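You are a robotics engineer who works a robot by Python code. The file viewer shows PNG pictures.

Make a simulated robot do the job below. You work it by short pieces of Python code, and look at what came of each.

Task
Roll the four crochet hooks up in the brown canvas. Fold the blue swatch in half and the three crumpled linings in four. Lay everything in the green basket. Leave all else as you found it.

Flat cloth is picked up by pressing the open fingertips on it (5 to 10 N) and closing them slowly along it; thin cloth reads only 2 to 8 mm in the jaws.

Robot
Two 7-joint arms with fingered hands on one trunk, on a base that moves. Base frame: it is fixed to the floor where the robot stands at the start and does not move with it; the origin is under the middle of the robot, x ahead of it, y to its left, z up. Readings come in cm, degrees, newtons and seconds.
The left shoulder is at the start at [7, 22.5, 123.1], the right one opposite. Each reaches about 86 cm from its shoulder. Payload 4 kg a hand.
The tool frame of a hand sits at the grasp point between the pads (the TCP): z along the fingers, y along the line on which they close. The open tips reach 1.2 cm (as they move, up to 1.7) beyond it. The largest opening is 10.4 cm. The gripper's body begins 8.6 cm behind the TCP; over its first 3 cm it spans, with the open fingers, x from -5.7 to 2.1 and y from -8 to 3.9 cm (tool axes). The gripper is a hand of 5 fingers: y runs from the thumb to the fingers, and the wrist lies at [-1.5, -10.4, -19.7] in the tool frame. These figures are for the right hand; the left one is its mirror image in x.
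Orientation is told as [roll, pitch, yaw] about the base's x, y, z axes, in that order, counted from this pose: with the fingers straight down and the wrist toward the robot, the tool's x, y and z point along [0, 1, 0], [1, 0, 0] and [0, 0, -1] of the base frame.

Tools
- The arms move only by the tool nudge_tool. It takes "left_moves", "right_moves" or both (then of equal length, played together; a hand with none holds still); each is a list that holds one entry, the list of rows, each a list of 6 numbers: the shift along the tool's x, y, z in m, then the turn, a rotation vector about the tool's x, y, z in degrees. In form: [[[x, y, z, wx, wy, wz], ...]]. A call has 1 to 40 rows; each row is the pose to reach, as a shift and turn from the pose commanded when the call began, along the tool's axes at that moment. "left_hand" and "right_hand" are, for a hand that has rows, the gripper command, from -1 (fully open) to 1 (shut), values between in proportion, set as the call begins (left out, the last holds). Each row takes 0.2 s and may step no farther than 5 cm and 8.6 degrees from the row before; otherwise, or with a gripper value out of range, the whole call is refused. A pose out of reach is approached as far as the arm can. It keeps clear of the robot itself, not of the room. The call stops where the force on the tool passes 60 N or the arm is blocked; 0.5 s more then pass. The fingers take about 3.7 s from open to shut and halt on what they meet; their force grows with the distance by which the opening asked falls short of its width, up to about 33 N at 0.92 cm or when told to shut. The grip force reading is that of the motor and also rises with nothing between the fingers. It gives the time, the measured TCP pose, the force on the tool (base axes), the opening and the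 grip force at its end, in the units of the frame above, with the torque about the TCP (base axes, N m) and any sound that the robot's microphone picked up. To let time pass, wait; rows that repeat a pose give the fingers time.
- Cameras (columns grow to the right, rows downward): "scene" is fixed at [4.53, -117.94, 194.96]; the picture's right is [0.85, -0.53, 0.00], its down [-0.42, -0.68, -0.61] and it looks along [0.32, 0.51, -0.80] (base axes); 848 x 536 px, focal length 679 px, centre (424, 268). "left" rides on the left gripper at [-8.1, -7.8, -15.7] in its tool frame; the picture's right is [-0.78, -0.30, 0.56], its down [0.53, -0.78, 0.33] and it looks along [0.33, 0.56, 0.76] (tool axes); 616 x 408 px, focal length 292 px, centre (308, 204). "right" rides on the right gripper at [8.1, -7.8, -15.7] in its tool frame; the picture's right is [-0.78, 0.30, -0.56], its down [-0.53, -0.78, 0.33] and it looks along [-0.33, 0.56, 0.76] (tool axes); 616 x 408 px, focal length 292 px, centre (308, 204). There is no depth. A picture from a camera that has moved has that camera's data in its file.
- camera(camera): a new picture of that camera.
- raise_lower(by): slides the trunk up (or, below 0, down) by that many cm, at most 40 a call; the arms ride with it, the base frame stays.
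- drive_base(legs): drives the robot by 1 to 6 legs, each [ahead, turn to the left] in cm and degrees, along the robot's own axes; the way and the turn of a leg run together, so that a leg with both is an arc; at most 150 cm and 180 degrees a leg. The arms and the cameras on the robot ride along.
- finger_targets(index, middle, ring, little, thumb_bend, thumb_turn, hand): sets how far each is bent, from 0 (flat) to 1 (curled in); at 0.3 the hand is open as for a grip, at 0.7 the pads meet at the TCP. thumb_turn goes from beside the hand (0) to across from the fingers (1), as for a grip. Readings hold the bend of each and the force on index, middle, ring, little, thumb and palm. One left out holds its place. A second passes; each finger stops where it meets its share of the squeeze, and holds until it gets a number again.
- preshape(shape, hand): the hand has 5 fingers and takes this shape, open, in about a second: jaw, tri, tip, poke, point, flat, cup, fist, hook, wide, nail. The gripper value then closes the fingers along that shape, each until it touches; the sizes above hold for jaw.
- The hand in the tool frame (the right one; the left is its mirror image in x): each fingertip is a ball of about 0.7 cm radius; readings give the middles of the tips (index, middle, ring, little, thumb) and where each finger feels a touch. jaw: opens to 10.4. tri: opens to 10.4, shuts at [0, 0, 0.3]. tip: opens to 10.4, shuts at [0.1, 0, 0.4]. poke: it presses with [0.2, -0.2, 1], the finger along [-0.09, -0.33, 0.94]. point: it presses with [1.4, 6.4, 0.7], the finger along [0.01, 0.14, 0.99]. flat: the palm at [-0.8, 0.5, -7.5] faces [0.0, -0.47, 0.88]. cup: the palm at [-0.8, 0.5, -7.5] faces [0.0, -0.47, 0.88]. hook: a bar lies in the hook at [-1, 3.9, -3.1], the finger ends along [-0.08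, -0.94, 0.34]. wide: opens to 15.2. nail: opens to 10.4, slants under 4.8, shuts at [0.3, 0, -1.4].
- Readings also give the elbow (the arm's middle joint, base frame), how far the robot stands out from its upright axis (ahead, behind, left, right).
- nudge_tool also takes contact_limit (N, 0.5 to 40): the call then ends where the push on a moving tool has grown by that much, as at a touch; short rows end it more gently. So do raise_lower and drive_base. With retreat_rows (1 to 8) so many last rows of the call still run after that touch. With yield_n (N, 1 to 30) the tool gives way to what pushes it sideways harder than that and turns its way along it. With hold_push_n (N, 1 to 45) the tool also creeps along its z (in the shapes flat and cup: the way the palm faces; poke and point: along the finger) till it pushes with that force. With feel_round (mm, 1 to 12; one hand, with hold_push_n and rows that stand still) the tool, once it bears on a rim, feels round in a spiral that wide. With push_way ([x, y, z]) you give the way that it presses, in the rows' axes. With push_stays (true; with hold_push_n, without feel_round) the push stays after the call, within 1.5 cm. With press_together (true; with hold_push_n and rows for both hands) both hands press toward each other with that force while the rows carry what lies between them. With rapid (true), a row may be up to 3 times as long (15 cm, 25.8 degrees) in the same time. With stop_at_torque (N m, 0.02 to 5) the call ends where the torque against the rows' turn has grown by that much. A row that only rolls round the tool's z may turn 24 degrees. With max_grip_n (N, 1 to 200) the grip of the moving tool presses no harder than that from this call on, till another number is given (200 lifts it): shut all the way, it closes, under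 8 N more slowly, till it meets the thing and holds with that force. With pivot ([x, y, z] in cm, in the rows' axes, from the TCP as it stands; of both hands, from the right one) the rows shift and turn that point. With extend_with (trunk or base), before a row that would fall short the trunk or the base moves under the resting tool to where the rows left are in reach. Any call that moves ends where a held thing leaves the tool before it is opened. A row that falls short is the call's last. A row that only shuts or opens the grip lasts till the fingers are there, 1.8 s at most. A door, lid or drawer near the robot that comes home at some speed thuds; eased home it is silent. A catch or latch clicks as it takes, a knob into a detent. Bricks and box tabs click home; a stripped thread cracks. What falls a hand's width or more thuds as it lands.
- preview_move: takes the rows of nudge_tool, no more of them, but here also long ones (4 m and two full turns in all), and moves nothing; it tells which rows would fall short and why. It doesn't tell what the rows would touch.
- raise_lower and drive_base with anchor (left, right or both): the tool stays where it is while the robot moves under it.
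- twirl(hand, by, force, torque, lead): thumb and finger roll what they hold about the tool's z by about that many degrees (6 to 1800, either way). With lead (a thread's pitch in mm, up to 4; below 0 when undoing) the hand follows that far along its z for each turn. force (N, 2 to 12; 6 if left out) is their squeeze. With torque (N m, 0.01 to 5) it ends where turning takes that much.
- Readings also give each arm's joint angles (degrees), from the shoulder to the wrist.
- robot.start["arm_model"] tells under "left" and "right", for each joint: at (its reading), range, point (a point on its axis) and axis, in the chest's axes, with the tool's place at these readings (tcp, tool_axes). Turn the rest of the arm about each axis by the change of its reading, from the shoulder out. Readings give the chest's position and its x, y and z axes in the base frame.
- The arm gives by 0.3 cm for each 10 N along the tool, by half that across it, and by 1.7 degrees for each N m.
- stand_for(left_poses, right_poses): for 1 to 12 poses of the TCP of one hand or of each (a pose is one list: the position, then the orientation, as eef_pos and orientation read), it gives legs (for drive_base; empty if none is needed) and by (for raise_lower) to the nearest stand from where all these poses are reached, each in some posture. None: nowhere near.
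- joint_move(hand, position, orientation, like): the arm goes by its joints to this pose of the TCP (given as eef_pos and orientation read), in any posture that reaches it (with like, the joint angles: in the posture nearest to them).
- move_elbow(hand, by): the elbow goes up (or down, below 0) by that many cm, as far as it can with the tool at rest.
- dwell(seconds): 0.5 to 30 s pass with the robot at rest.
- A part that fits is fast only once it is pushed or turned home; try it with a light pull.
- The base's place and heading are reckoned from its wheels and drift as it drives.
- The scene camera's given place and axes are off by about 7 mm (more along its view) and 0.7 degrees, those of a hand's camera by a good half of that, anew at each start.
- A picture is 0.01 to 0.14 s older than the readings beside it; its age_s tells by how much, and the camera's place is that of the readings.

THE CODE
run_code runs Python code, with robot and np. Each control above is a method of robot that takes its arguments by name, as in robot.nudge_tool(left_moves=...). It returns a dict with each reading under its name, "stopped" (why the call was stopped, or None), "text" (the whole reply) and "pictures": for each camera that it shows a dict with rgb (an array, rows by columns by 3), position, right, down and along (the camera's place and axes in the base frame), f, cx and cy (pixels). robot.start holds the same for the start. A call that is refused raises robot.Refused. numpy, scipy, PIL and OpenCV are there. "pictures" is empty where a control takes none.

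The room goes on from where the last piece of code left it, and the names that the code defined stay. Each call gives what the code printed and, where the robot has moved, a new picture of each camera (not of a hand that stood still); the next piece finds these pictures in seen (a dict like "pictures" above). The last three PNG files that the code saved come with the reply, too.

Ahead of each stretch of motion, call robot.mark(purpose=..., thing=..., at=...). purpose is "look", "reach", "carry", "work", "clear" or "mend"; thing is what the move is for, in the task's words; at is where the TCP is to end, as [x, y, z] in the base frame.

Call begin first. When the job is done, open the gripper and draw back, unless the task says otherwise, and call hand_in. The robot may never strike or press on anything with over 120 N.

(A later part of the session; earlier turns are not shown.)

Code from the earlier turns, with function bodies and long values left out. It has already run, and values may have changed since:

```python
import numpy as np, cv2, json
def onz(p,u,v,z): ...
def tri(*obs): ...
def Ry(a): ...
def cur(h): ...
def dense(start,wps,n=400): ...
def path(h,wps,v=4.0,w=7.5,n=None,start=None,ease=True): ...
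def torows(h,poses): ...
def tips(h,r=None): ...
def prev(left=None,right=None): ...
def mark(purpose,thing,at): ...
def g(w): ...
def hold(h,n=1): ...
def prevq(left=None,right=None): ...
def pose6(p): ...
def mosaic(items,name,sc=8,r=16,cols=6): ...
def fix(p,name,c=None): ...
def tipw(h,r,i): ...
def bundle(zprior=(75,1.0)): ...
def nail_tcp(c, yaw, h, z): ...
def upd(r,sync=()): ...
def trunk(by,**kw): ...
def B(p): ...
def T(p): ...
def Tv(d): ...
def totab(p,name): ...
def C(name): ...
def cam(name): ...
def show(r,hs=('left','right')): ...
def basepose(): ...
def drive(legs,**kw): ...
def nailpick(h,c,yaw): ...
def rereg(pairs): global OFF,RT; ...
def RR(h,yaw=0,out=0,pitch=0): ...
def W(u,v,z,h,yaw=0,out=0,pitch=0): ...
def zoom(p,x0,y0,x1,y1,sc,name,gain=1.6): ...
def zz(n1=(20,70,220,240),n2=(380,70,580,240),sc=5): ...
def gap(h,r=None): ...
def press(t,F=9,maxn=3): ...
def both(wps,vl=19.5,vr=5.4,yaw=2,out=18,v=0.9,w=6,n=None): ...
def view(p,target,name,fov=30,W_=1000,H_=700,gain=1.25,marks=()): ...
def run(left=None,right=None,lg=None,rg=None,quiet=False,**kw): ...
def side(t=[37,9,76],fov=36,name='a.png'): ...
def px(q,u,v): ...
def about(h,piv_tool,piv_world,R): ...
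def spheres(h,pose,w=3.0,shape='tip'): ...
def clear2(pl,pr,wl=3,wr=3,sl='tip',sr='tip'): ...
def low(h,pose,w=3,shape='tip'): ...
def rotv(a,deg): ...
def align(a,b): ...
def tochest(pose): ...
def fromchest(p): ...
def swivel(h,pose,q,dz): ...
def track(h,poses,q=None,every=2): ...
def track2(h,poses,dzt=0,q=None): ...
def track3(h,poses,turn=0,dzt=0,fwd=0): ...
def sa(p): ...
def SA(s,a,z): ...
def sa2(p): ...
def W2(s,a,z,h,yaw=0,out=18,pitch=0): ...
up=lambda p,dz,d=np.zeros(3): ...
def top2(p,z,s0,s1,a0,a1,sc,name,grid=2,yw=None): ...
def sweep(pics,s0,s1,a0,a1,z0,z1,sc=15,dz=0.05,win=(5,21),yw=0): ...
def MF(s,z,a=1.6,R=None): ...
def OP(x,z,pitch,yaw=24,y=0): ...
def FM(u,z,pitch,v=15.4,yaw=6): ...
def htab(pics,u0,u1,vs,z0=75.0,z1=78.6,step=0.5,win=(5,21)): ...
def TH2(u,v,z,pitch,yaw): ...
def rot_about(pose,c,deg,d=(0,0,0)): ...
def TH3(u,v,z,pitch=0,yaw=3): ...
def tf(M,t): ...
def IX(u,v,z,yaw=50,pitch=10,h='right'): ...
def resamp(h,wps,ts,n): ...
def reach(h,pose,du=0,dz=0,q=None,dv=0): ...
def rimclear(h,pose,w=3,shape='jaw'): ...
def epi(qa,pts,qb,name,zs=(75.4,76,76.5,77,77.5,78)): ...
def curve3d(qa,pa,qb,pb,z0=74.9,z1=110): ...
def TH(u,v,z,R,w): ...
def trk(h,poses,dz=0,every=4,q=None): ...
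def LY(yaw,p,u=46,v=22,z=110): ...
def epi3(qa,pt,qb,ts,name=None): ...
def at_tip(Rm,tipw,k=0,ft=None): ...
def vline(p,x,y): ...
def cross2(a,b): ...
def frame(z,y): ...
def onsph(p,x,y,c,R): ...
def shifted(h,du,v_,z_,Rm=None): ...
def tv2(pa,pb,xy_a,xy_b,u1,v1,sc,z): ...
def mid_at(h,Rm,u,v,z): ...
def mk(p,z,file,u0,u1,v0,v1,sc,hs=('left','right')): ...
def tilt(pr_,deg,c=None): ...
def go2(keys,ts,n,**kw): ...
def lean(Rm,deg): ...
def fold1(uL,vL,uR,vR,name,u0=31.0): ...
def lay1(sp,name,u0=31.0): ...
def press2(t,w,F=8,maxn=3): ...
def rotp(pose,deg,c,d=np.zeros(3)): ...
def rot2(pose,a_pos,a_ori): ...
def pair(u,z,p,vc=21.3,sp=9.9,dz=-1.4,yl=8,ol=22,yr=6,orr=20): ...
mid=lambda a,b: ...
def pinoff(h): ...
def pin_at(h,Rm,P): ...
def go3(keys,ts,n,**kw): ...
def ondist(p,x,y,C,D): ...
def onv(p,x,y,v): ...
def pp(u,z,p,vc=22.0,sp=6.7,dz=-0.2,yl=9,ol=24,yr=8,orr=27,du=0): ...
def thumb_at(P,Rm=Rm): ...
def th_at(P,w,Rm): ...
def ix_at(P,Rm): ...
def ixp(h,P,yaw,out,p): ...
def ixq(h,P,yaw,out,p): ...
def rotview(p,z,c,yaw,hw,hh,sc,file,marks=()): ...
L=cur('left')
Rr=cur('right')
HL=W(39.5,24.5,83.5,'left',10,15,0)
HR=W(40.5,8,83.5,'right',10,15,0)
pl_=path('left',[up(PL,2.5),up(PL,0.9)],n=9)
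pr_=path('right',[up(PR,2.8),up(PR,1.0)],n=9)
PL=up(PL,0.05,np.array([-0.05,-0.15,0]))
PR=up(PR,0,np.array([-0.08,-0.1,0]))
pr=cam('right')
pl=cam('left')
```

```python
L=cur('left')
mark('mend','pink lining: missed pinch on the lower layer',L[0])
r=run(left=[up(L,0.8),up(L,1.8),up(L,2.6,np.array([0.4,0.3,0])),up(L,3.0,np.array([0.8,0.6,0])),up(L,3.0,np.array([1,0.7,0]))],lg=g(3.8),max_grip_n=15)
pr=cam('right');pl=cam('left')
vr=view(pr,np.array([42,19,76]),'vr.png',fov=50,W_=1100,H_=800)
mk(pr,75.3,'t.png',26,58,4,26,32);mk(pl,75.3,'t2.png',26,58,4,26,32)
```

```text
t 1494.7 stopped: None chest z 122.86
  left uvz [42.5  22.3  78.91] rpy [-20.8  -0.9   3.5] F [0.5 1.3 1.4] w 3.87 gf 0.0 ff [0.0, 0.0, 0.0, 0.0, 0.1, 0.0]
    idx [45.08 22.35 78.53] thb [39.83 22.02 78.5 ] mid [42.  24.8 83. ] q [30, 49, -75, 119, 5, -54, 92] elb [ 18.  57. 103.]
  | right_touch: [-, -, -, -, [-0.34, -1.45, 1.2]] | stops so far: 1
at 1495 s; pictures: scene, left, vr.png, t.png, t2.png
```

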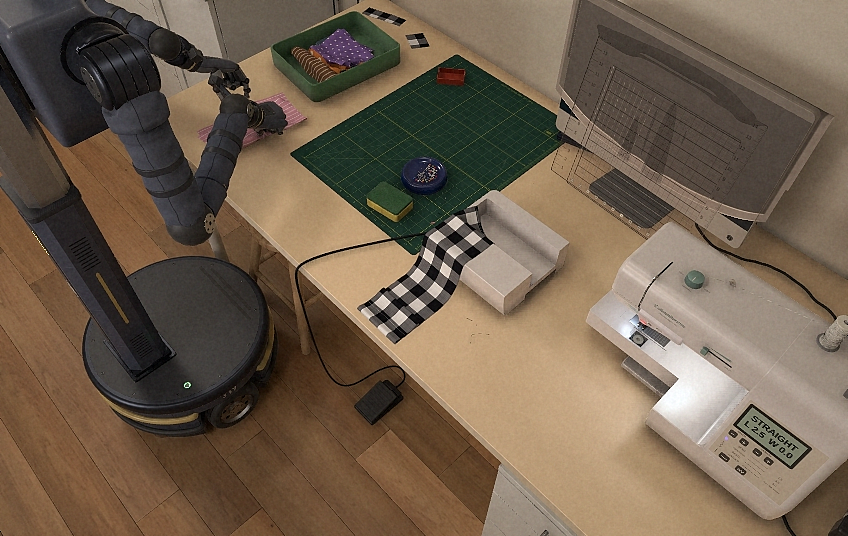

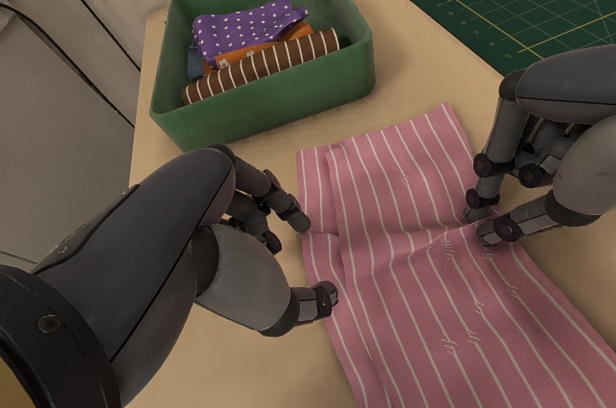

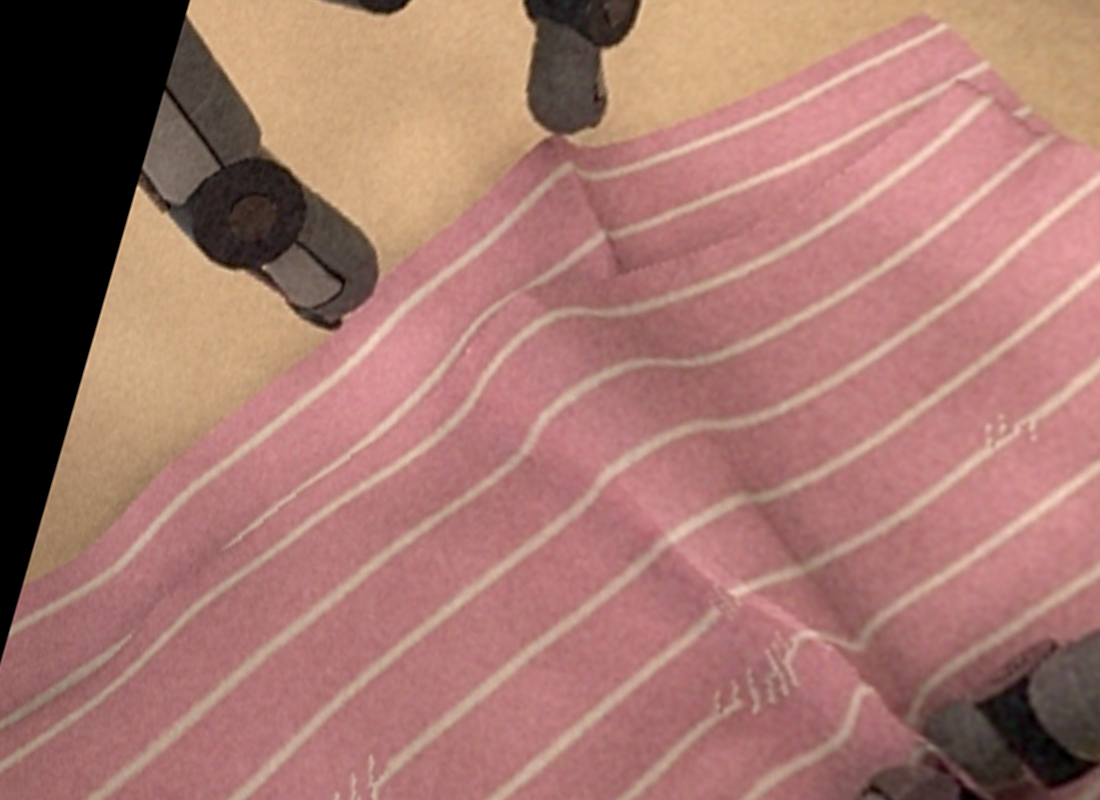

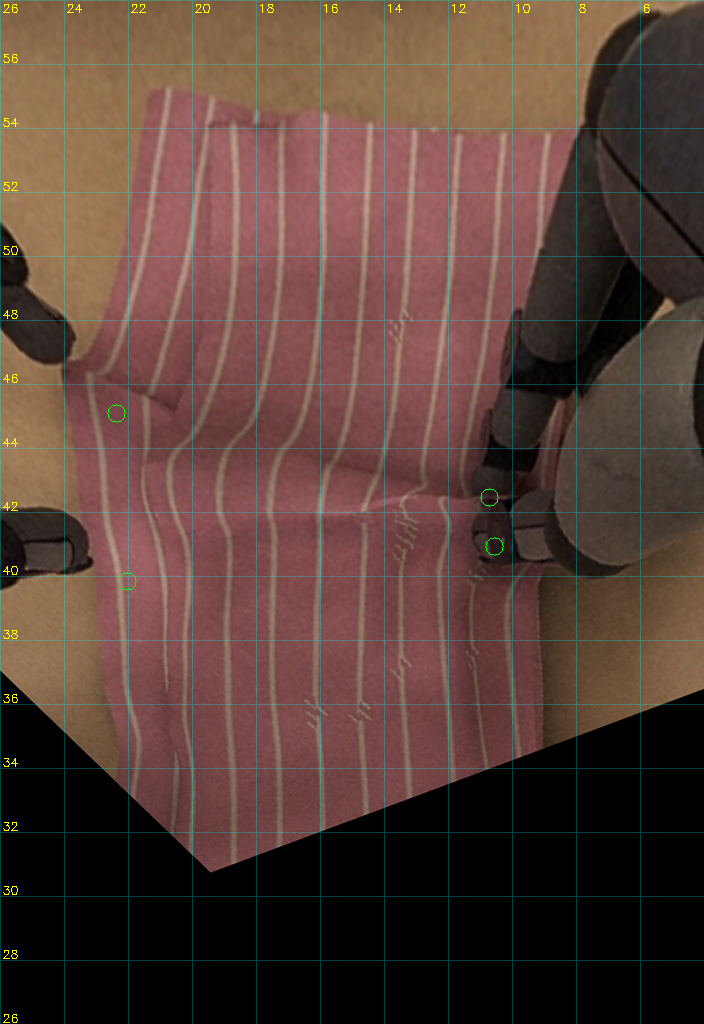

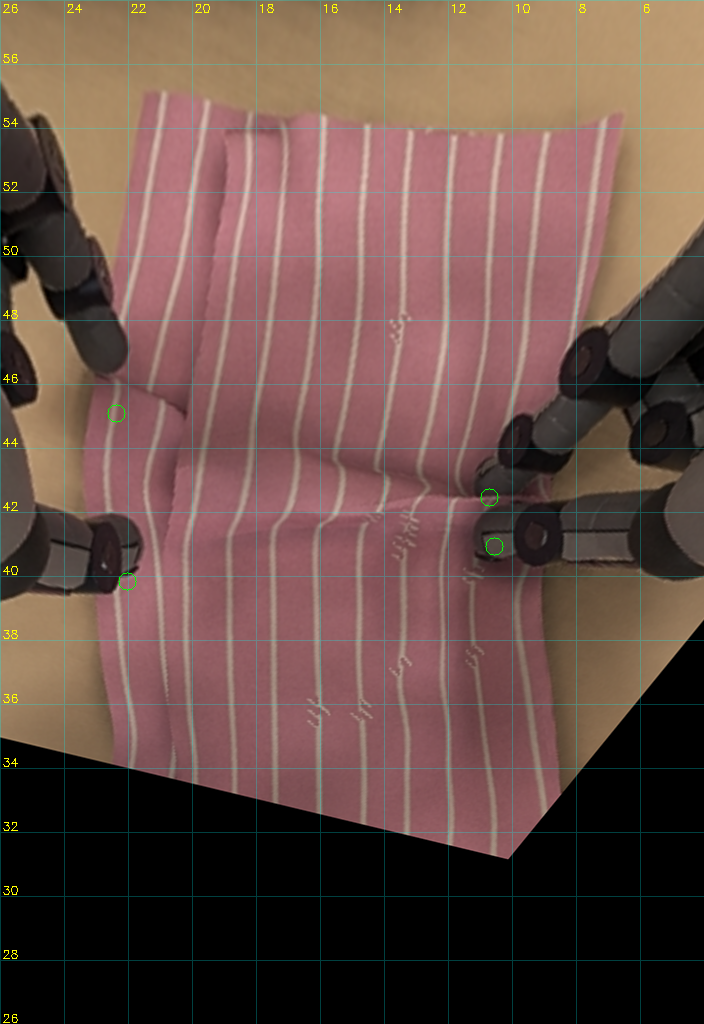

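```python
Rr=cur('right');L=cur('left')
mark('work','pink lining: second fold',up(Rr,4)[0])
r=run(right=hold('right',2)+path('right',[up(Rr,4.5)],n=6),left=hold('left',2)+path('left',[up(L,2.5,np.array([0,1,0]))],n=6),rg=1,lg=g(3.8),max_grip_n=15)
pr=cam('right');pl=cam('left')
vr=view(pr,np.array([42,19,77]),'vr.png',fov=55,W_=1100,H_=800);vl=view(pl,np.array([42,15,77]),'vl.png',fov=60,W_=1100,H_=800)
mk(pl,75.3,'t2.png',26,58,4,26,32)
```

```text
t 1496.7 stopped: None chest z 122.86
  left uvz [42.53 23.21 81.42] rpy [-20.8  -0.8   3.5] F [0.8 0.8 0.9] w 3.87 gf 0.2 ff [0.1, 0.1, 0.1, 0.0, 0.0, 0.1]
    idx [45.11 23.27 81.04] thb [39.86 22.93 81.01] mid [42.1 25.7 85.5] q [31, 52, -73, 123, 8, -56, 91] elb [ 18.  59. 105.]
  right uvz [42.17 10.31 80.37] rpy [21.2  0.   3.4] F [-1.  -1.4 -1.9] w 0.0 gf 6.9 ff [0.0, 0.0, 0.0, 0.1, 0.0, 0.1]
    idx [42.62 10.59 80.1 ] thb [41.15 10.45 80.08] mid [42.2  7.3 85.5] q [-2, 13, -34, 118, 2, -67, 44] elb [  9. -18.  90.]
  | stops so far: 1
at 1497 s; pictures: scene, right, left, vr.png, vl.png, t2.png
```

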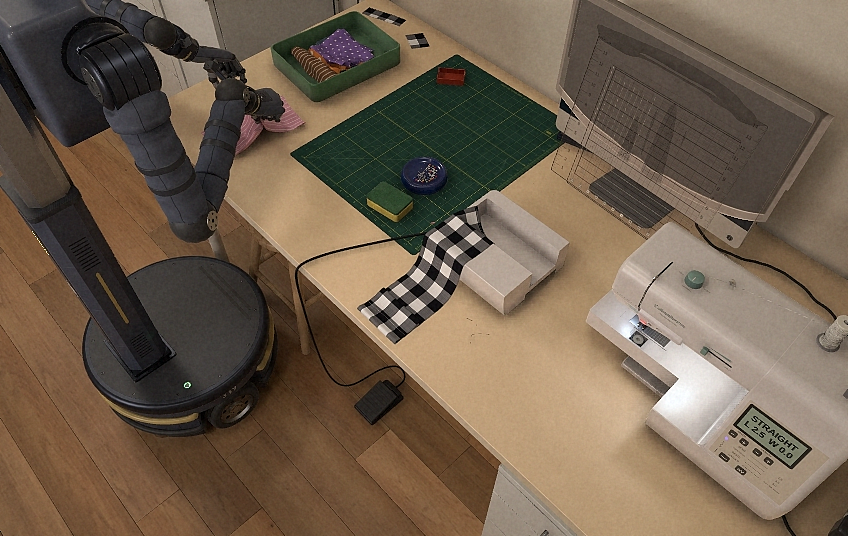

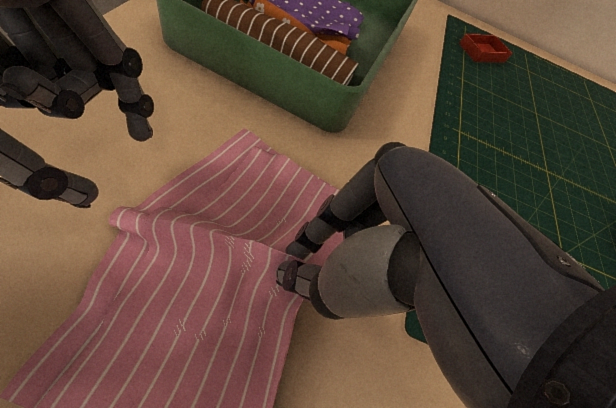

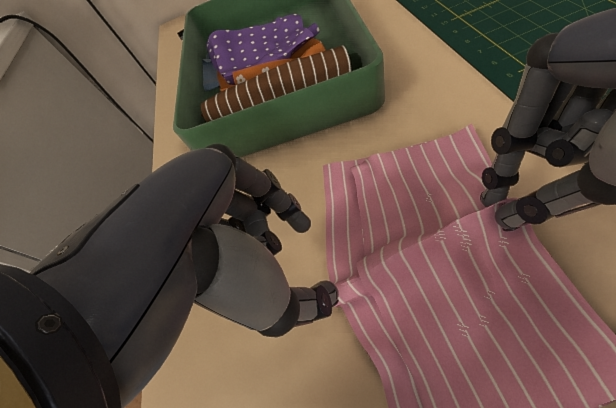

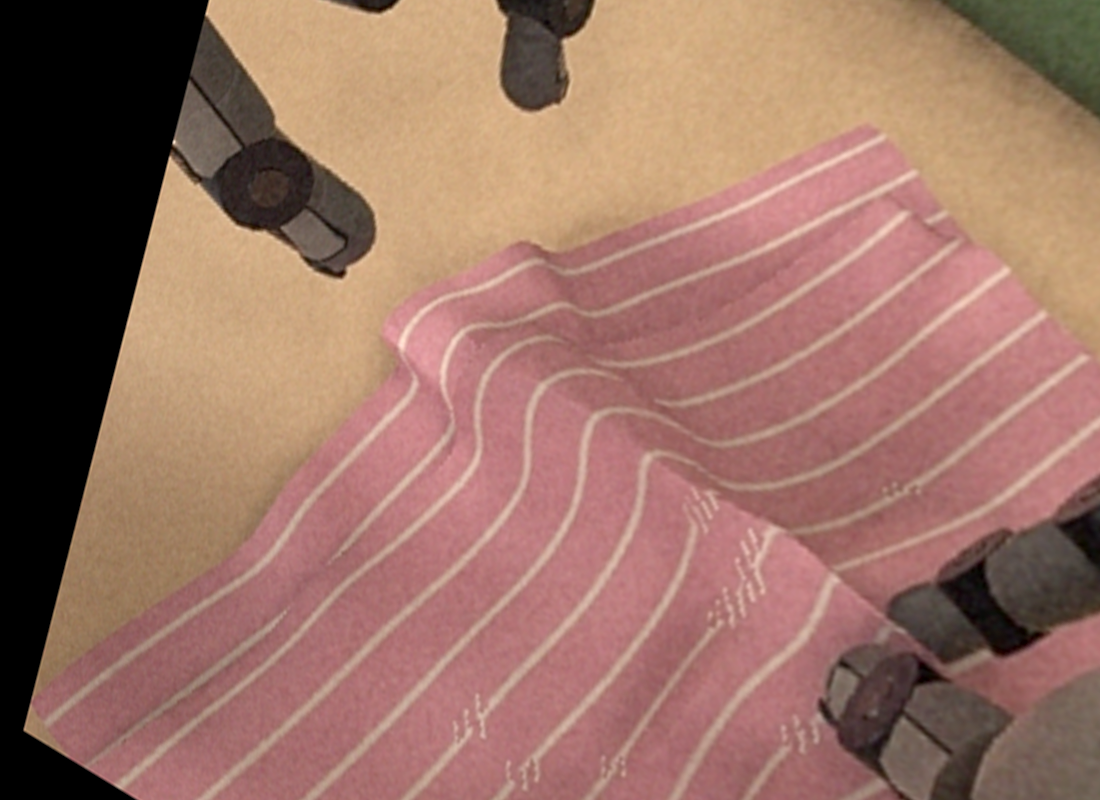

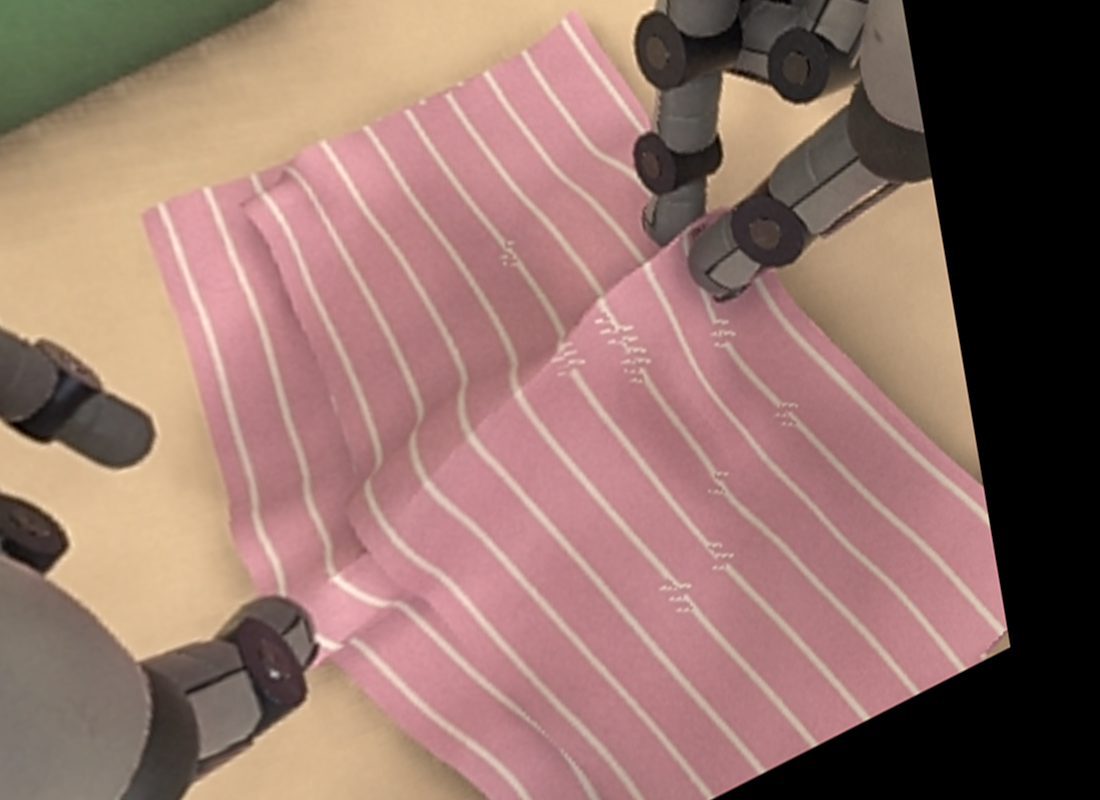

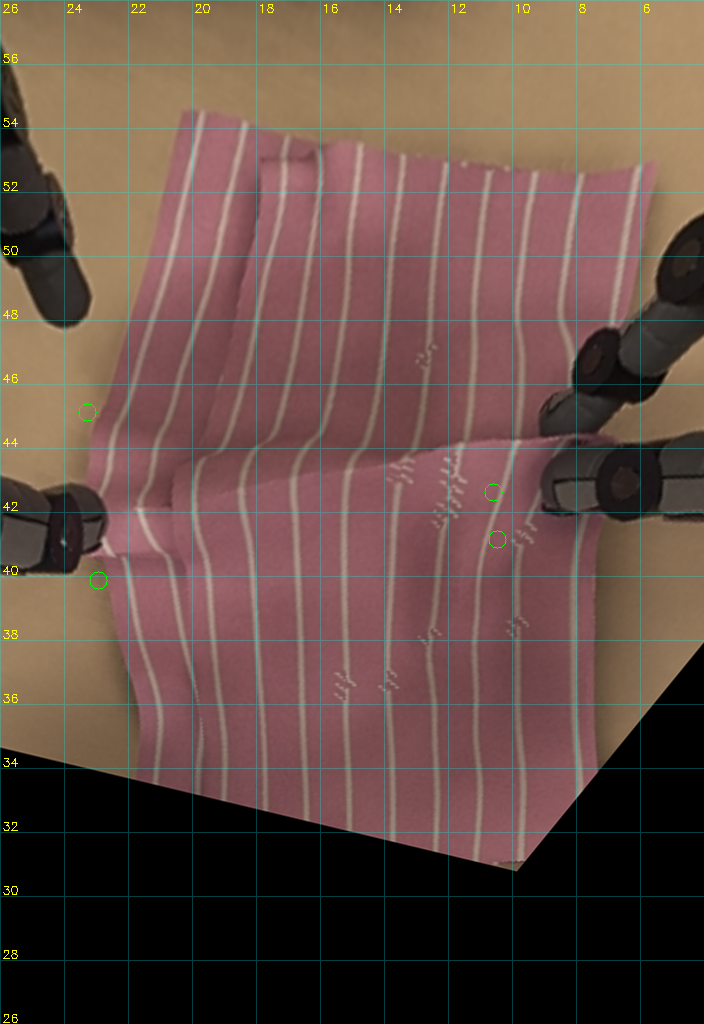

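```python
ps=cam('scene')
mk(pr,75.3,'t.png',26,58,4,26,32)
print('lower far corner',tri((vr,868,124),(vl,143,215)))
print('top far corner',tri((vr,890,195),(vl,245,207)))
print('stripe2 far end',tri((vr,958,240),(vl,290,168)))
print('lower near corner',onz(vr,32,700,75.2))
# stripe 2 of the top layer: profile from the right camera on planes through the left camera's stripe
S_l=[(290,168),(330,215),(362,280),(400,350),(421,405),(415,450),(428,485),(470,522),(520,580),(600,675),(700,795)]
S_r=[(958,240),(850,320),(760,375),(700,400),(660,403),(620,378),(580,372),(545,385),(528,420),(528,470),(500,515),(420,590),(300,705),(205,795)]
def dens(S,n=40):
    S=np.array(S,float);t=np.r_[0,np.cumsum(np.linalg.norm(np.diff(S,axis=0),axis=1))];x=np.linspace(0,t[-1],n);return np.c_[np.interp(x,t,S[:,0]),np.interp(x,t,S[:,1])]
DL=dens(S_l,300)
for x,y in S_r:
    best=min((tri((vr,x,y),(vl,a,b)) for a,b in DL),key=lambda t:max(t[1]));print((x,y),best)
vs=view(ps,np.array([36,15,76]),'vs.png',fov=11,W_=1000,H_=750)
```

```text
lower far corner (array([54.79, 20.23, 74.98]), [0.05, 0.05])
top far corner (array([52.26, 17.87, 76.22]), [0.09, 0.09])
stripe2 far end (array([53.08, 16.05, 75.54]), [0.02, 0.02])
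lower near corner [30.17521708 21.68085407 75.2       ]
(958, 240) (array([53.08, 16.05, 75.54]), [0.02, 0.02])
(850, 320) (array([49.32, 16.34, 75.52]), [0.02, 0.02])
(760, 375) (array([46.66, 16.79, 75.43]), [0.01, 0.01])
(700, 400) (array([45.01, 17.21, 75.65]), [0.01, 0.01])
(660, 403) (array([44.03, 17.6 , 76.22]), [0.0, 0.0])
(620, 378) (array([43.07, 18.02, 78.01]), [0.01, 0.01])
(580, 372) (array([42.4 , 18.53, 78.4 ]), [0.01, 0.01])
(545, 385) (array([41.63, 18.75, 78.47]), [0.01, 0.01])
(528, 420) (array([41.03, 18.59, 77.96]), [0.0, 0.0])
(528, 470) (array([40.75, 18.3 , 76.38]), [0.01, 0.01])
(500, 515) (array([39.79, 18.16, 75.66]), [0.01, 0.01])
(420, 590) (array([37.45, 18.05, 75.57]), [0.01, 0.01])
(300, 705) (array([34.17, 17.9 , 75.3 ]), [0.01, 0.01])
(205, 795) (array([32.34, 17.78, 75.43]), [0.54, 0.54])
at 1497 s; pictures: t.png, vs.png
```

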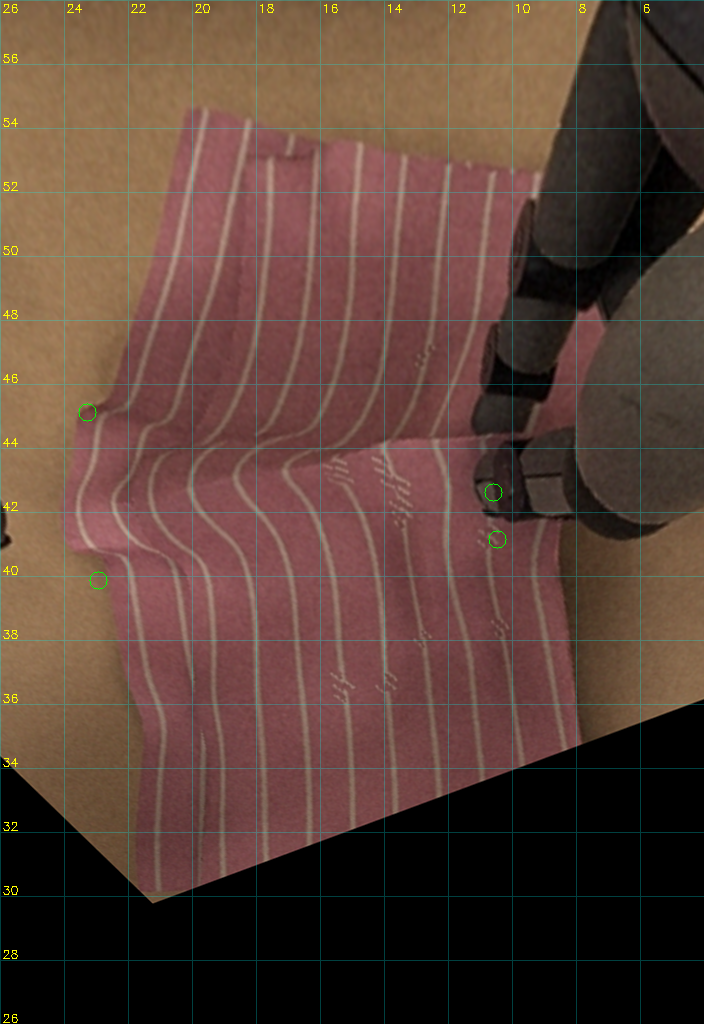

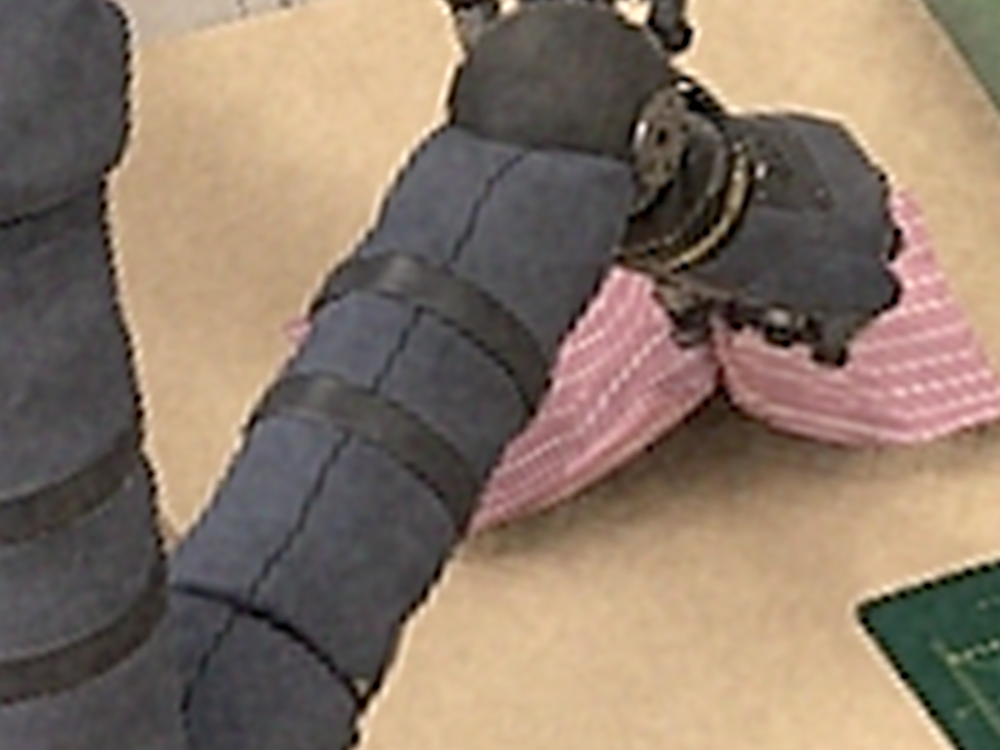

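```python
PRp=cur('right')[0]+cur('right')[1]@pinoff('right');print(PRp)
for ol,orr,yr in [(24,21,3.4),(27,21,3.4),(27,25,3.4),(24,25,6),(30,21,3.4)]:
    PL=mid_at('left',RR('left',4,ol,2),41.6,18.9,76.3);PR=pin_at('right',RR('right',yr,orr,0),PRp)
    PR2=pin_at('right',RR('right',yr,orr,0),PRp-[0,0,2.3])
    print(ol,orr,yr,clear2(PL,PR,4.6,0),clear2(up(PL,4),PR,4.6,0),clear2(PL,PR2,0,0),low('left',PL,4.6))
```

```text
[41.88320432 10.51928036 80.09200313]
24 21 3.4 (1.7, [34.0, 19.0, 95.0]) (0.8, [34.0, 19.0, 99.0]) (1.0, [34.0, 19.0, 95.0]) 75.11
27 21 3.4 (2.6, [34.0, 20.0, 95.0]) (1.8, [34.0, 20.0, 99.0]) (1.9, [34.0, 20.0, 95.0]) 75.13
27 25 3.4 (3.9, [34.0, 20.0, 95.0]) (3.1, [34.0, 20.0, 99.0]) (3.3, [34.0, 20.0, 95.0]) 75.13
24 25 6 (3.3, [34.0, 19.0, 95.0]) (2.5, [34.0, 19.0, 99.0]) (2.6, [34.0, 19.0, 95.0]) 75.11
30 21 3.4 (3.6, [34.0, 21.0, 95.0]) (2.8, [34.0, 21.0, 99.0]) (2.9, [34.0, 21.0, 95.0]) 75.14
at 1497 s; pictures: none, as the robot has not moved
```

```python
PL=mid_at('left',RR('left',4,25,2),41.6,18.8,76.3);PR=pin_at('right',RR('right',5,25,0),PRp)
pl_=path('left',[up(PL,4,np.array([0.1,0.8,0])),up(PL,2),up(PL,0.5)],n=10);pr_=path('right',[PR],n=4)+[PR]*6
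print(min(clear2(a,b,4.6,0)[0] for a,b in zip(pl_,pr_)))
r=run(left=pl_,right=pr_,lg=g(4.6),rg=1,max_grip_n=15)
r=press2({'left':PL},{'left':4.6},6)
pr=cam('right');pl=cam('left')
vr=view(pr,np.array([42,19,77]),'vr.png',fov=50,W_=1100,H_=800);vl=view(pl,np.array([42,15,77]),'vl.png',fov=60,W_=1100,H_=800)
```

```text
2.8
t 1500.2 stopped: None chest z 122.87
  left uvz [41.77 18.97 76.82] rpy [-24.9   1.1  -3.6] F [-1.1  2.5  1.1] w 4.58 gf 0.1 ff [0.0, 0.0, 0.0, 0.0, 0.1, 0.0]
    idx [44.87 18.58 76.4 ] thb [38.72 19.06 76.63] mid [41.7 21.7 80.7] q [30, 46, -77, 114, 9, -45, 87] elb [ 19.  56. 102.]
  right uvz [42.22 10.26 80.3 ] rpy [24.9 -0.1  4.9] F [ 0.4 -0.7 -2.6] w 0.0 gf 7.0 ff [0.0, 0.1, 0.0, 0.0, 0.0, 0.0]
    idx [42.66 10.57 80.05] thb [41.19 10.39 80.02] mid [42.4  7.  85.3] q [-3, 15, -33, 117, 7, -63, 43] elb [  9. -19.  91.]
  | stops so far: 1
t 1501.8 stopped: None chest z 122.87
  left uvz [41.78 18.82 76.3 ] rpy [-24.9   0.8  -3.6] F [-1.3  2.8  4.4] w 4.44 gf 0.1 ff [2.0, 0.0, 0.1, 0.1, 0.0, 0.0]
    idx [44.66 18.49 75.9 ] thb [38.73 18.9  76.09] mid [41.7 21.6 80.2] q [30, 46, -76, 113, 8, -44, 88] elb [ 19.  56. 102.]
  | left_touch: [[0.46, 3.11, 1.12], -, -, -, -] | stops so far: 1
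at 1502 s; pictures: scene, right, left, vr.png, vl.png
```

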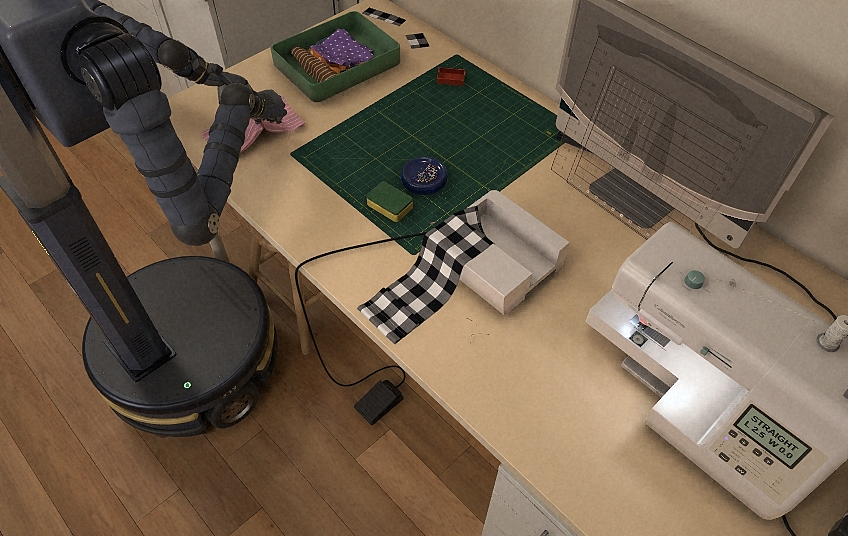

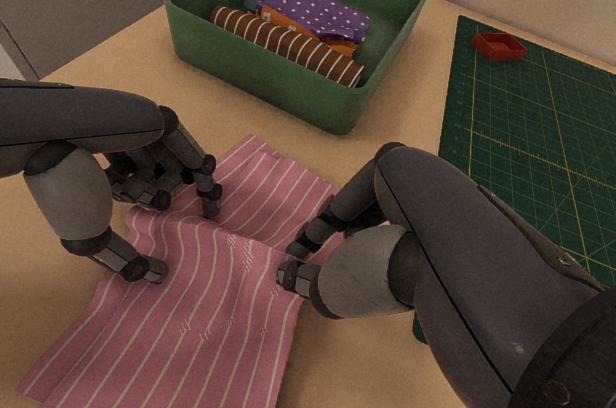

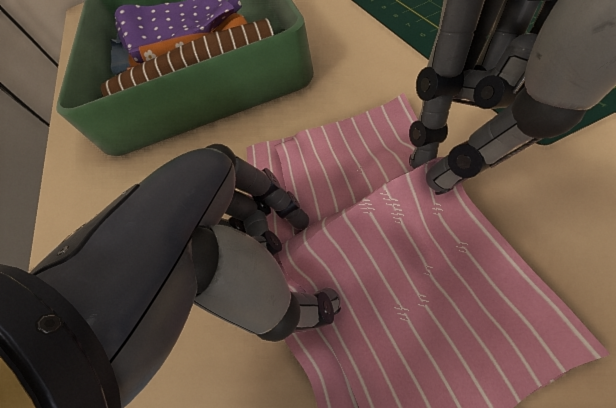

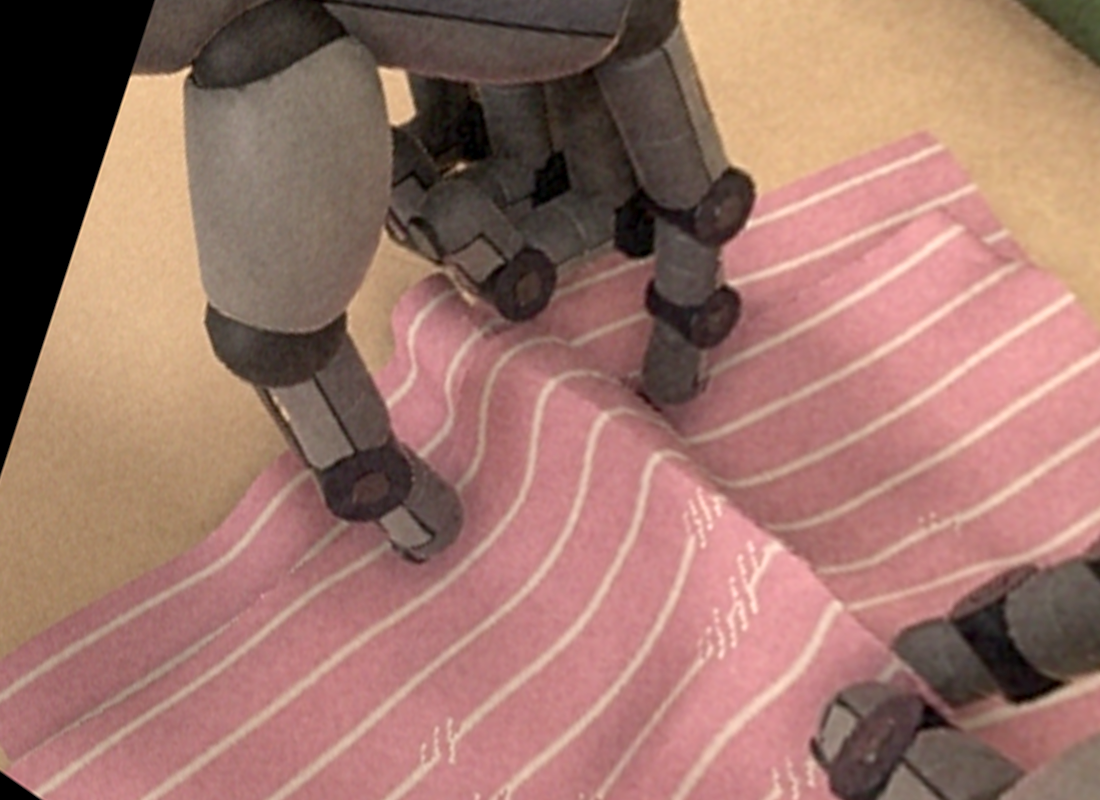

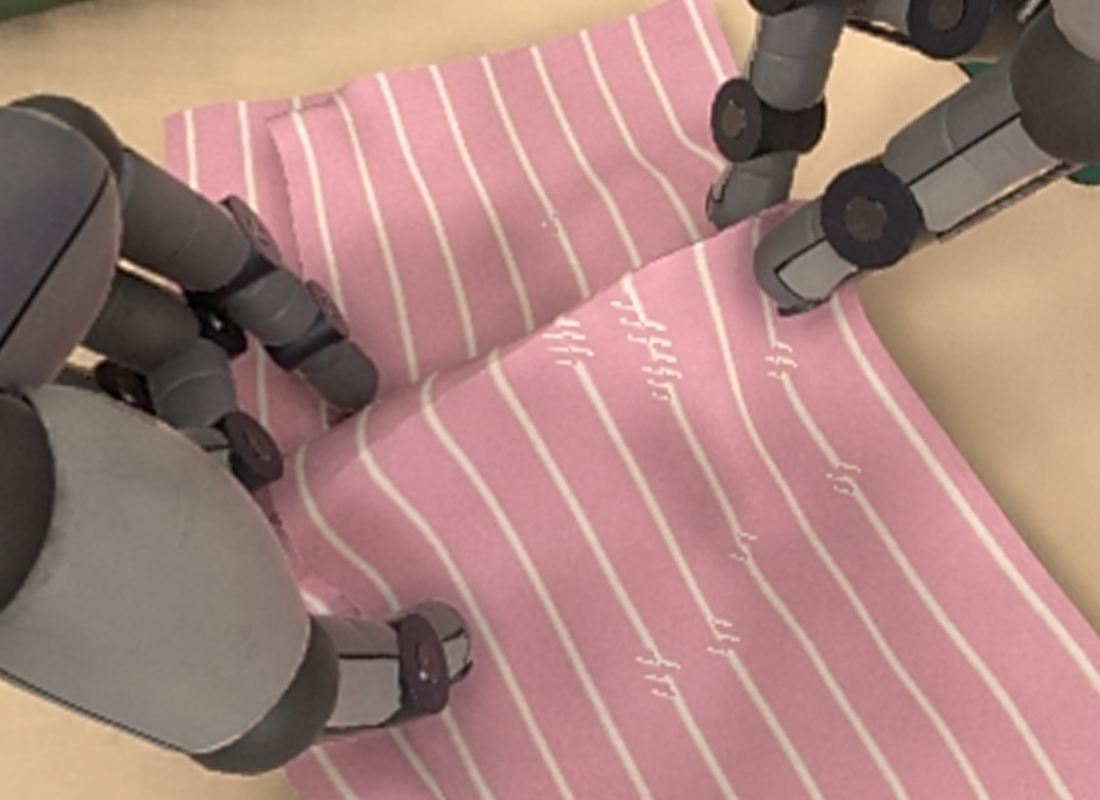

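```python
r=run(left=hold('left',17),lg=1,hold_push_n=6,max_grip_n=7.9)
r=run(left=hold('left',2),right=hold('right',2),lg=1,rg=1,max_grip_n=16)
pr=cam('right');pl=cam('left')
vr=view(pr,np.array([42,19,77]),'vr.png',fov=50,W_=1100,H_=800);vl=view(pl,np.array([42,15,77]),'vl.png',fov=60,W_=1100,H_=800)
```

```text
t 1507.5 stopped: None chest z 122.87
  left uvz [41.8  18.74 76.27] rpy [-25.    1.1  -3.6] F [0.  2.2 5.5] w 0.0 gf 7.9 ff [0.0, 0.1, 0.0, 0.0, 0.2, 0.0]
    idx [42.15 18.33 75.99] thb [40.67 18.52 76.01] mid [41.9 22.  81.3] q [30, 46, -76, 113, 9, -44, 87] elb [ 19.  56. 102.]
  | stops so far: 1
t 1508.2 stopped: None chest z 122.87
  left uvz [41.83 18.72 76.25] rpy [-25.    1.1  -3.6] F [-0.2  1.9  4.9] w 0.0 gf 16.0 ff [0.1, 0.0, 0.0, 0.0, 0.0, 0.1]
    idx [42.18 18.31 75.97] thb [40.7  18.61 76.08] mid [42.  22.  81.2] q [30, 46, -76, 113, 8, -44, 87] elb [ 19.  56. 102.]
  right uvz [42.19 10.24 80.32] rpy [24.9 -0.1  4.9] F [ 0.5 -0.6 -1.9] w 0.0 gf 7.2 ff [0.0, 0.0, 0.0, 0.0, 0.0, 0.0]
    idx [42.59 10.9  80.17] thb [41.08 10.4  79.99] mid [42.3  7.  85.3] q [-3, 15, -33, 117, 7, -63, 43] elb [  9. -19.  91.]
  | stops so far: 1
at 1508 s; pictures: scene, left, vr.png, vl.png
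```

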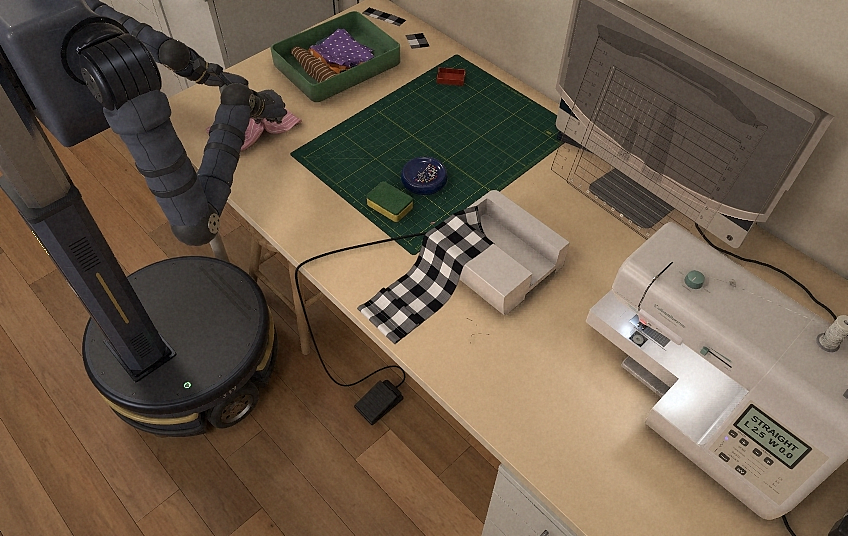

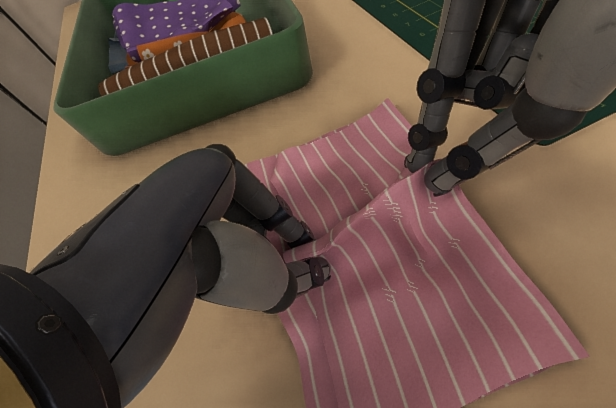

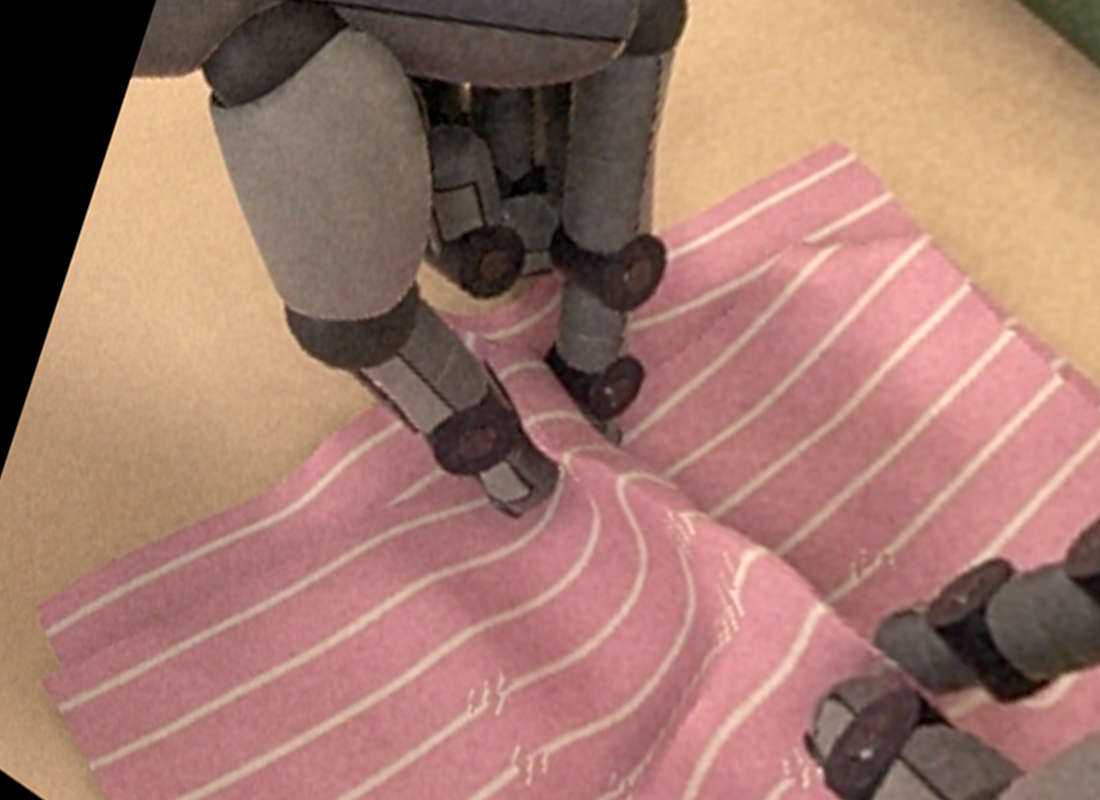

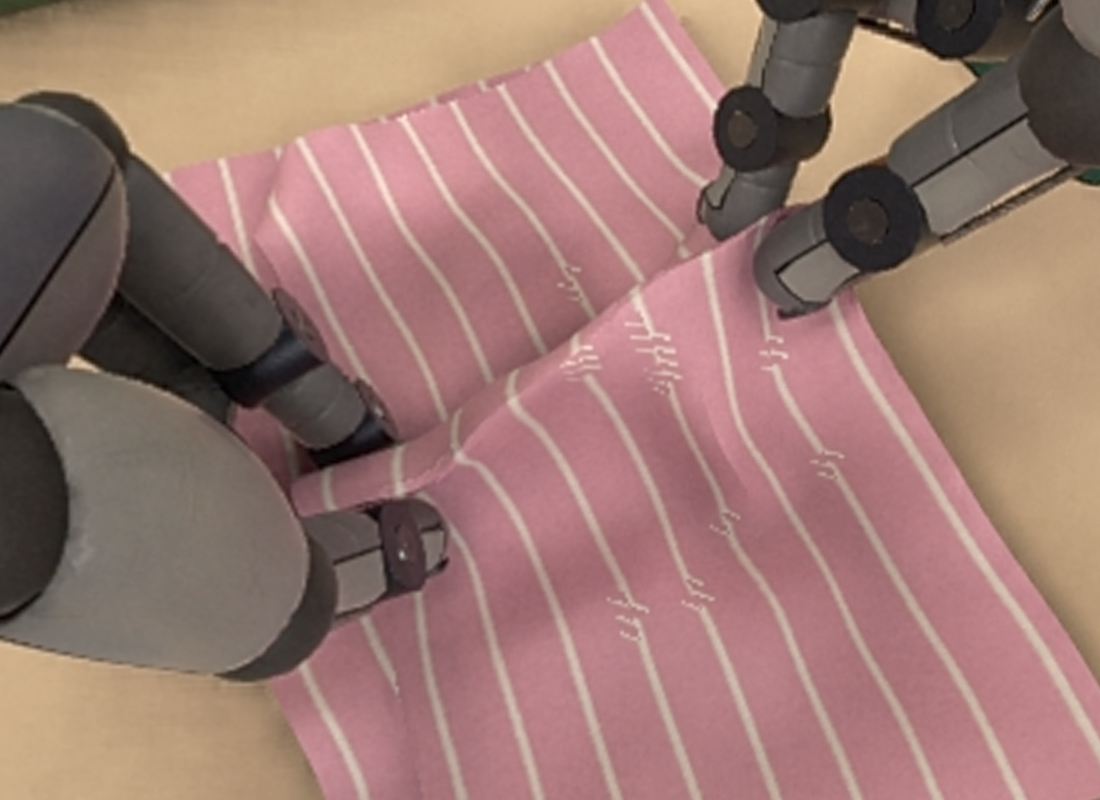

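```python
def pp(u,z,p,vc=22.0,sp=9.0,dz=-2.1,yl=3,ol=25,yr=5,orr=25,du=0):
    return pin_at('left',RR('left',yl,ol,p),(u+du,vc+sp/2,z+dz)),pin_at('right',RR('right',yr,orr,p),(u,vc-sp/2,z))
mark('carry','pink lining: folded in four, to the green basket',(73,22,82))
r=go3([dict(u=41.8,z=82,p=0,vc=14.7,sp=8.6,dz=-2.8,du=-0.3),dict(u=43,z=87,p=-3,vc=15.2),dict(u=47,z=92.5,p=-8,vc=16.5)],[0,0.25,0.6,1],14,lg=1,rg=1,max_grip_n=16)
pr=cam('right');pl=cam('left');ps=cam('scene')
vr=view(pr,np.array([47,18,85]),'vr.png',fov=55,W_=1000,H_=900);vl=view(pl,np.array([47,15,85]),'vl.png',fov=55,W_=1000,H_=900)
vs=view(ps,np.array([47,16,85]),'vs.png',fov=10,W_=1000,H_=900)
```

```text
clear 3.4 span 8.96 9.31
t 1511.5 stopped: None chest z 122.86
  left uvz [47.27 21.16 90.68] rpy [-24.3  -8.7  -2.9] F [ 0.3 -0.4  0.9] w 0.0 gf 16.2 ff [0.0, 0.0, 0.1, 0.0, 0.0, 0.0]
    idx [47.67 20.75 90.47] thb [46.27 20.99 90.31] mid [46.5 24.4 95.6] q [41, 53, -70, 127, 18, -53, 83] elb [ 21.  59. 107.]
  right uvz [47.41 11.56 92.73] rpy [24.5 -7.8  5.1] F [-0.1 -0.6 -2.8] w 0.0 gf 7.3 ff [0.0, 0.0, 0.1, 0.0, 0.0, 0.1]
    idx [47.82 12.22 92.64] thb [46.44 11.88 92.25] mid [46.9  8.2 97.7] q [13, 13, -34, 125, 9, -78, 46] elb [ 17. -18.  92.]
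  | stops so far: 1
at 1512 s; pictures: scene, right, left, vr.png, vl.png, vs.png
```

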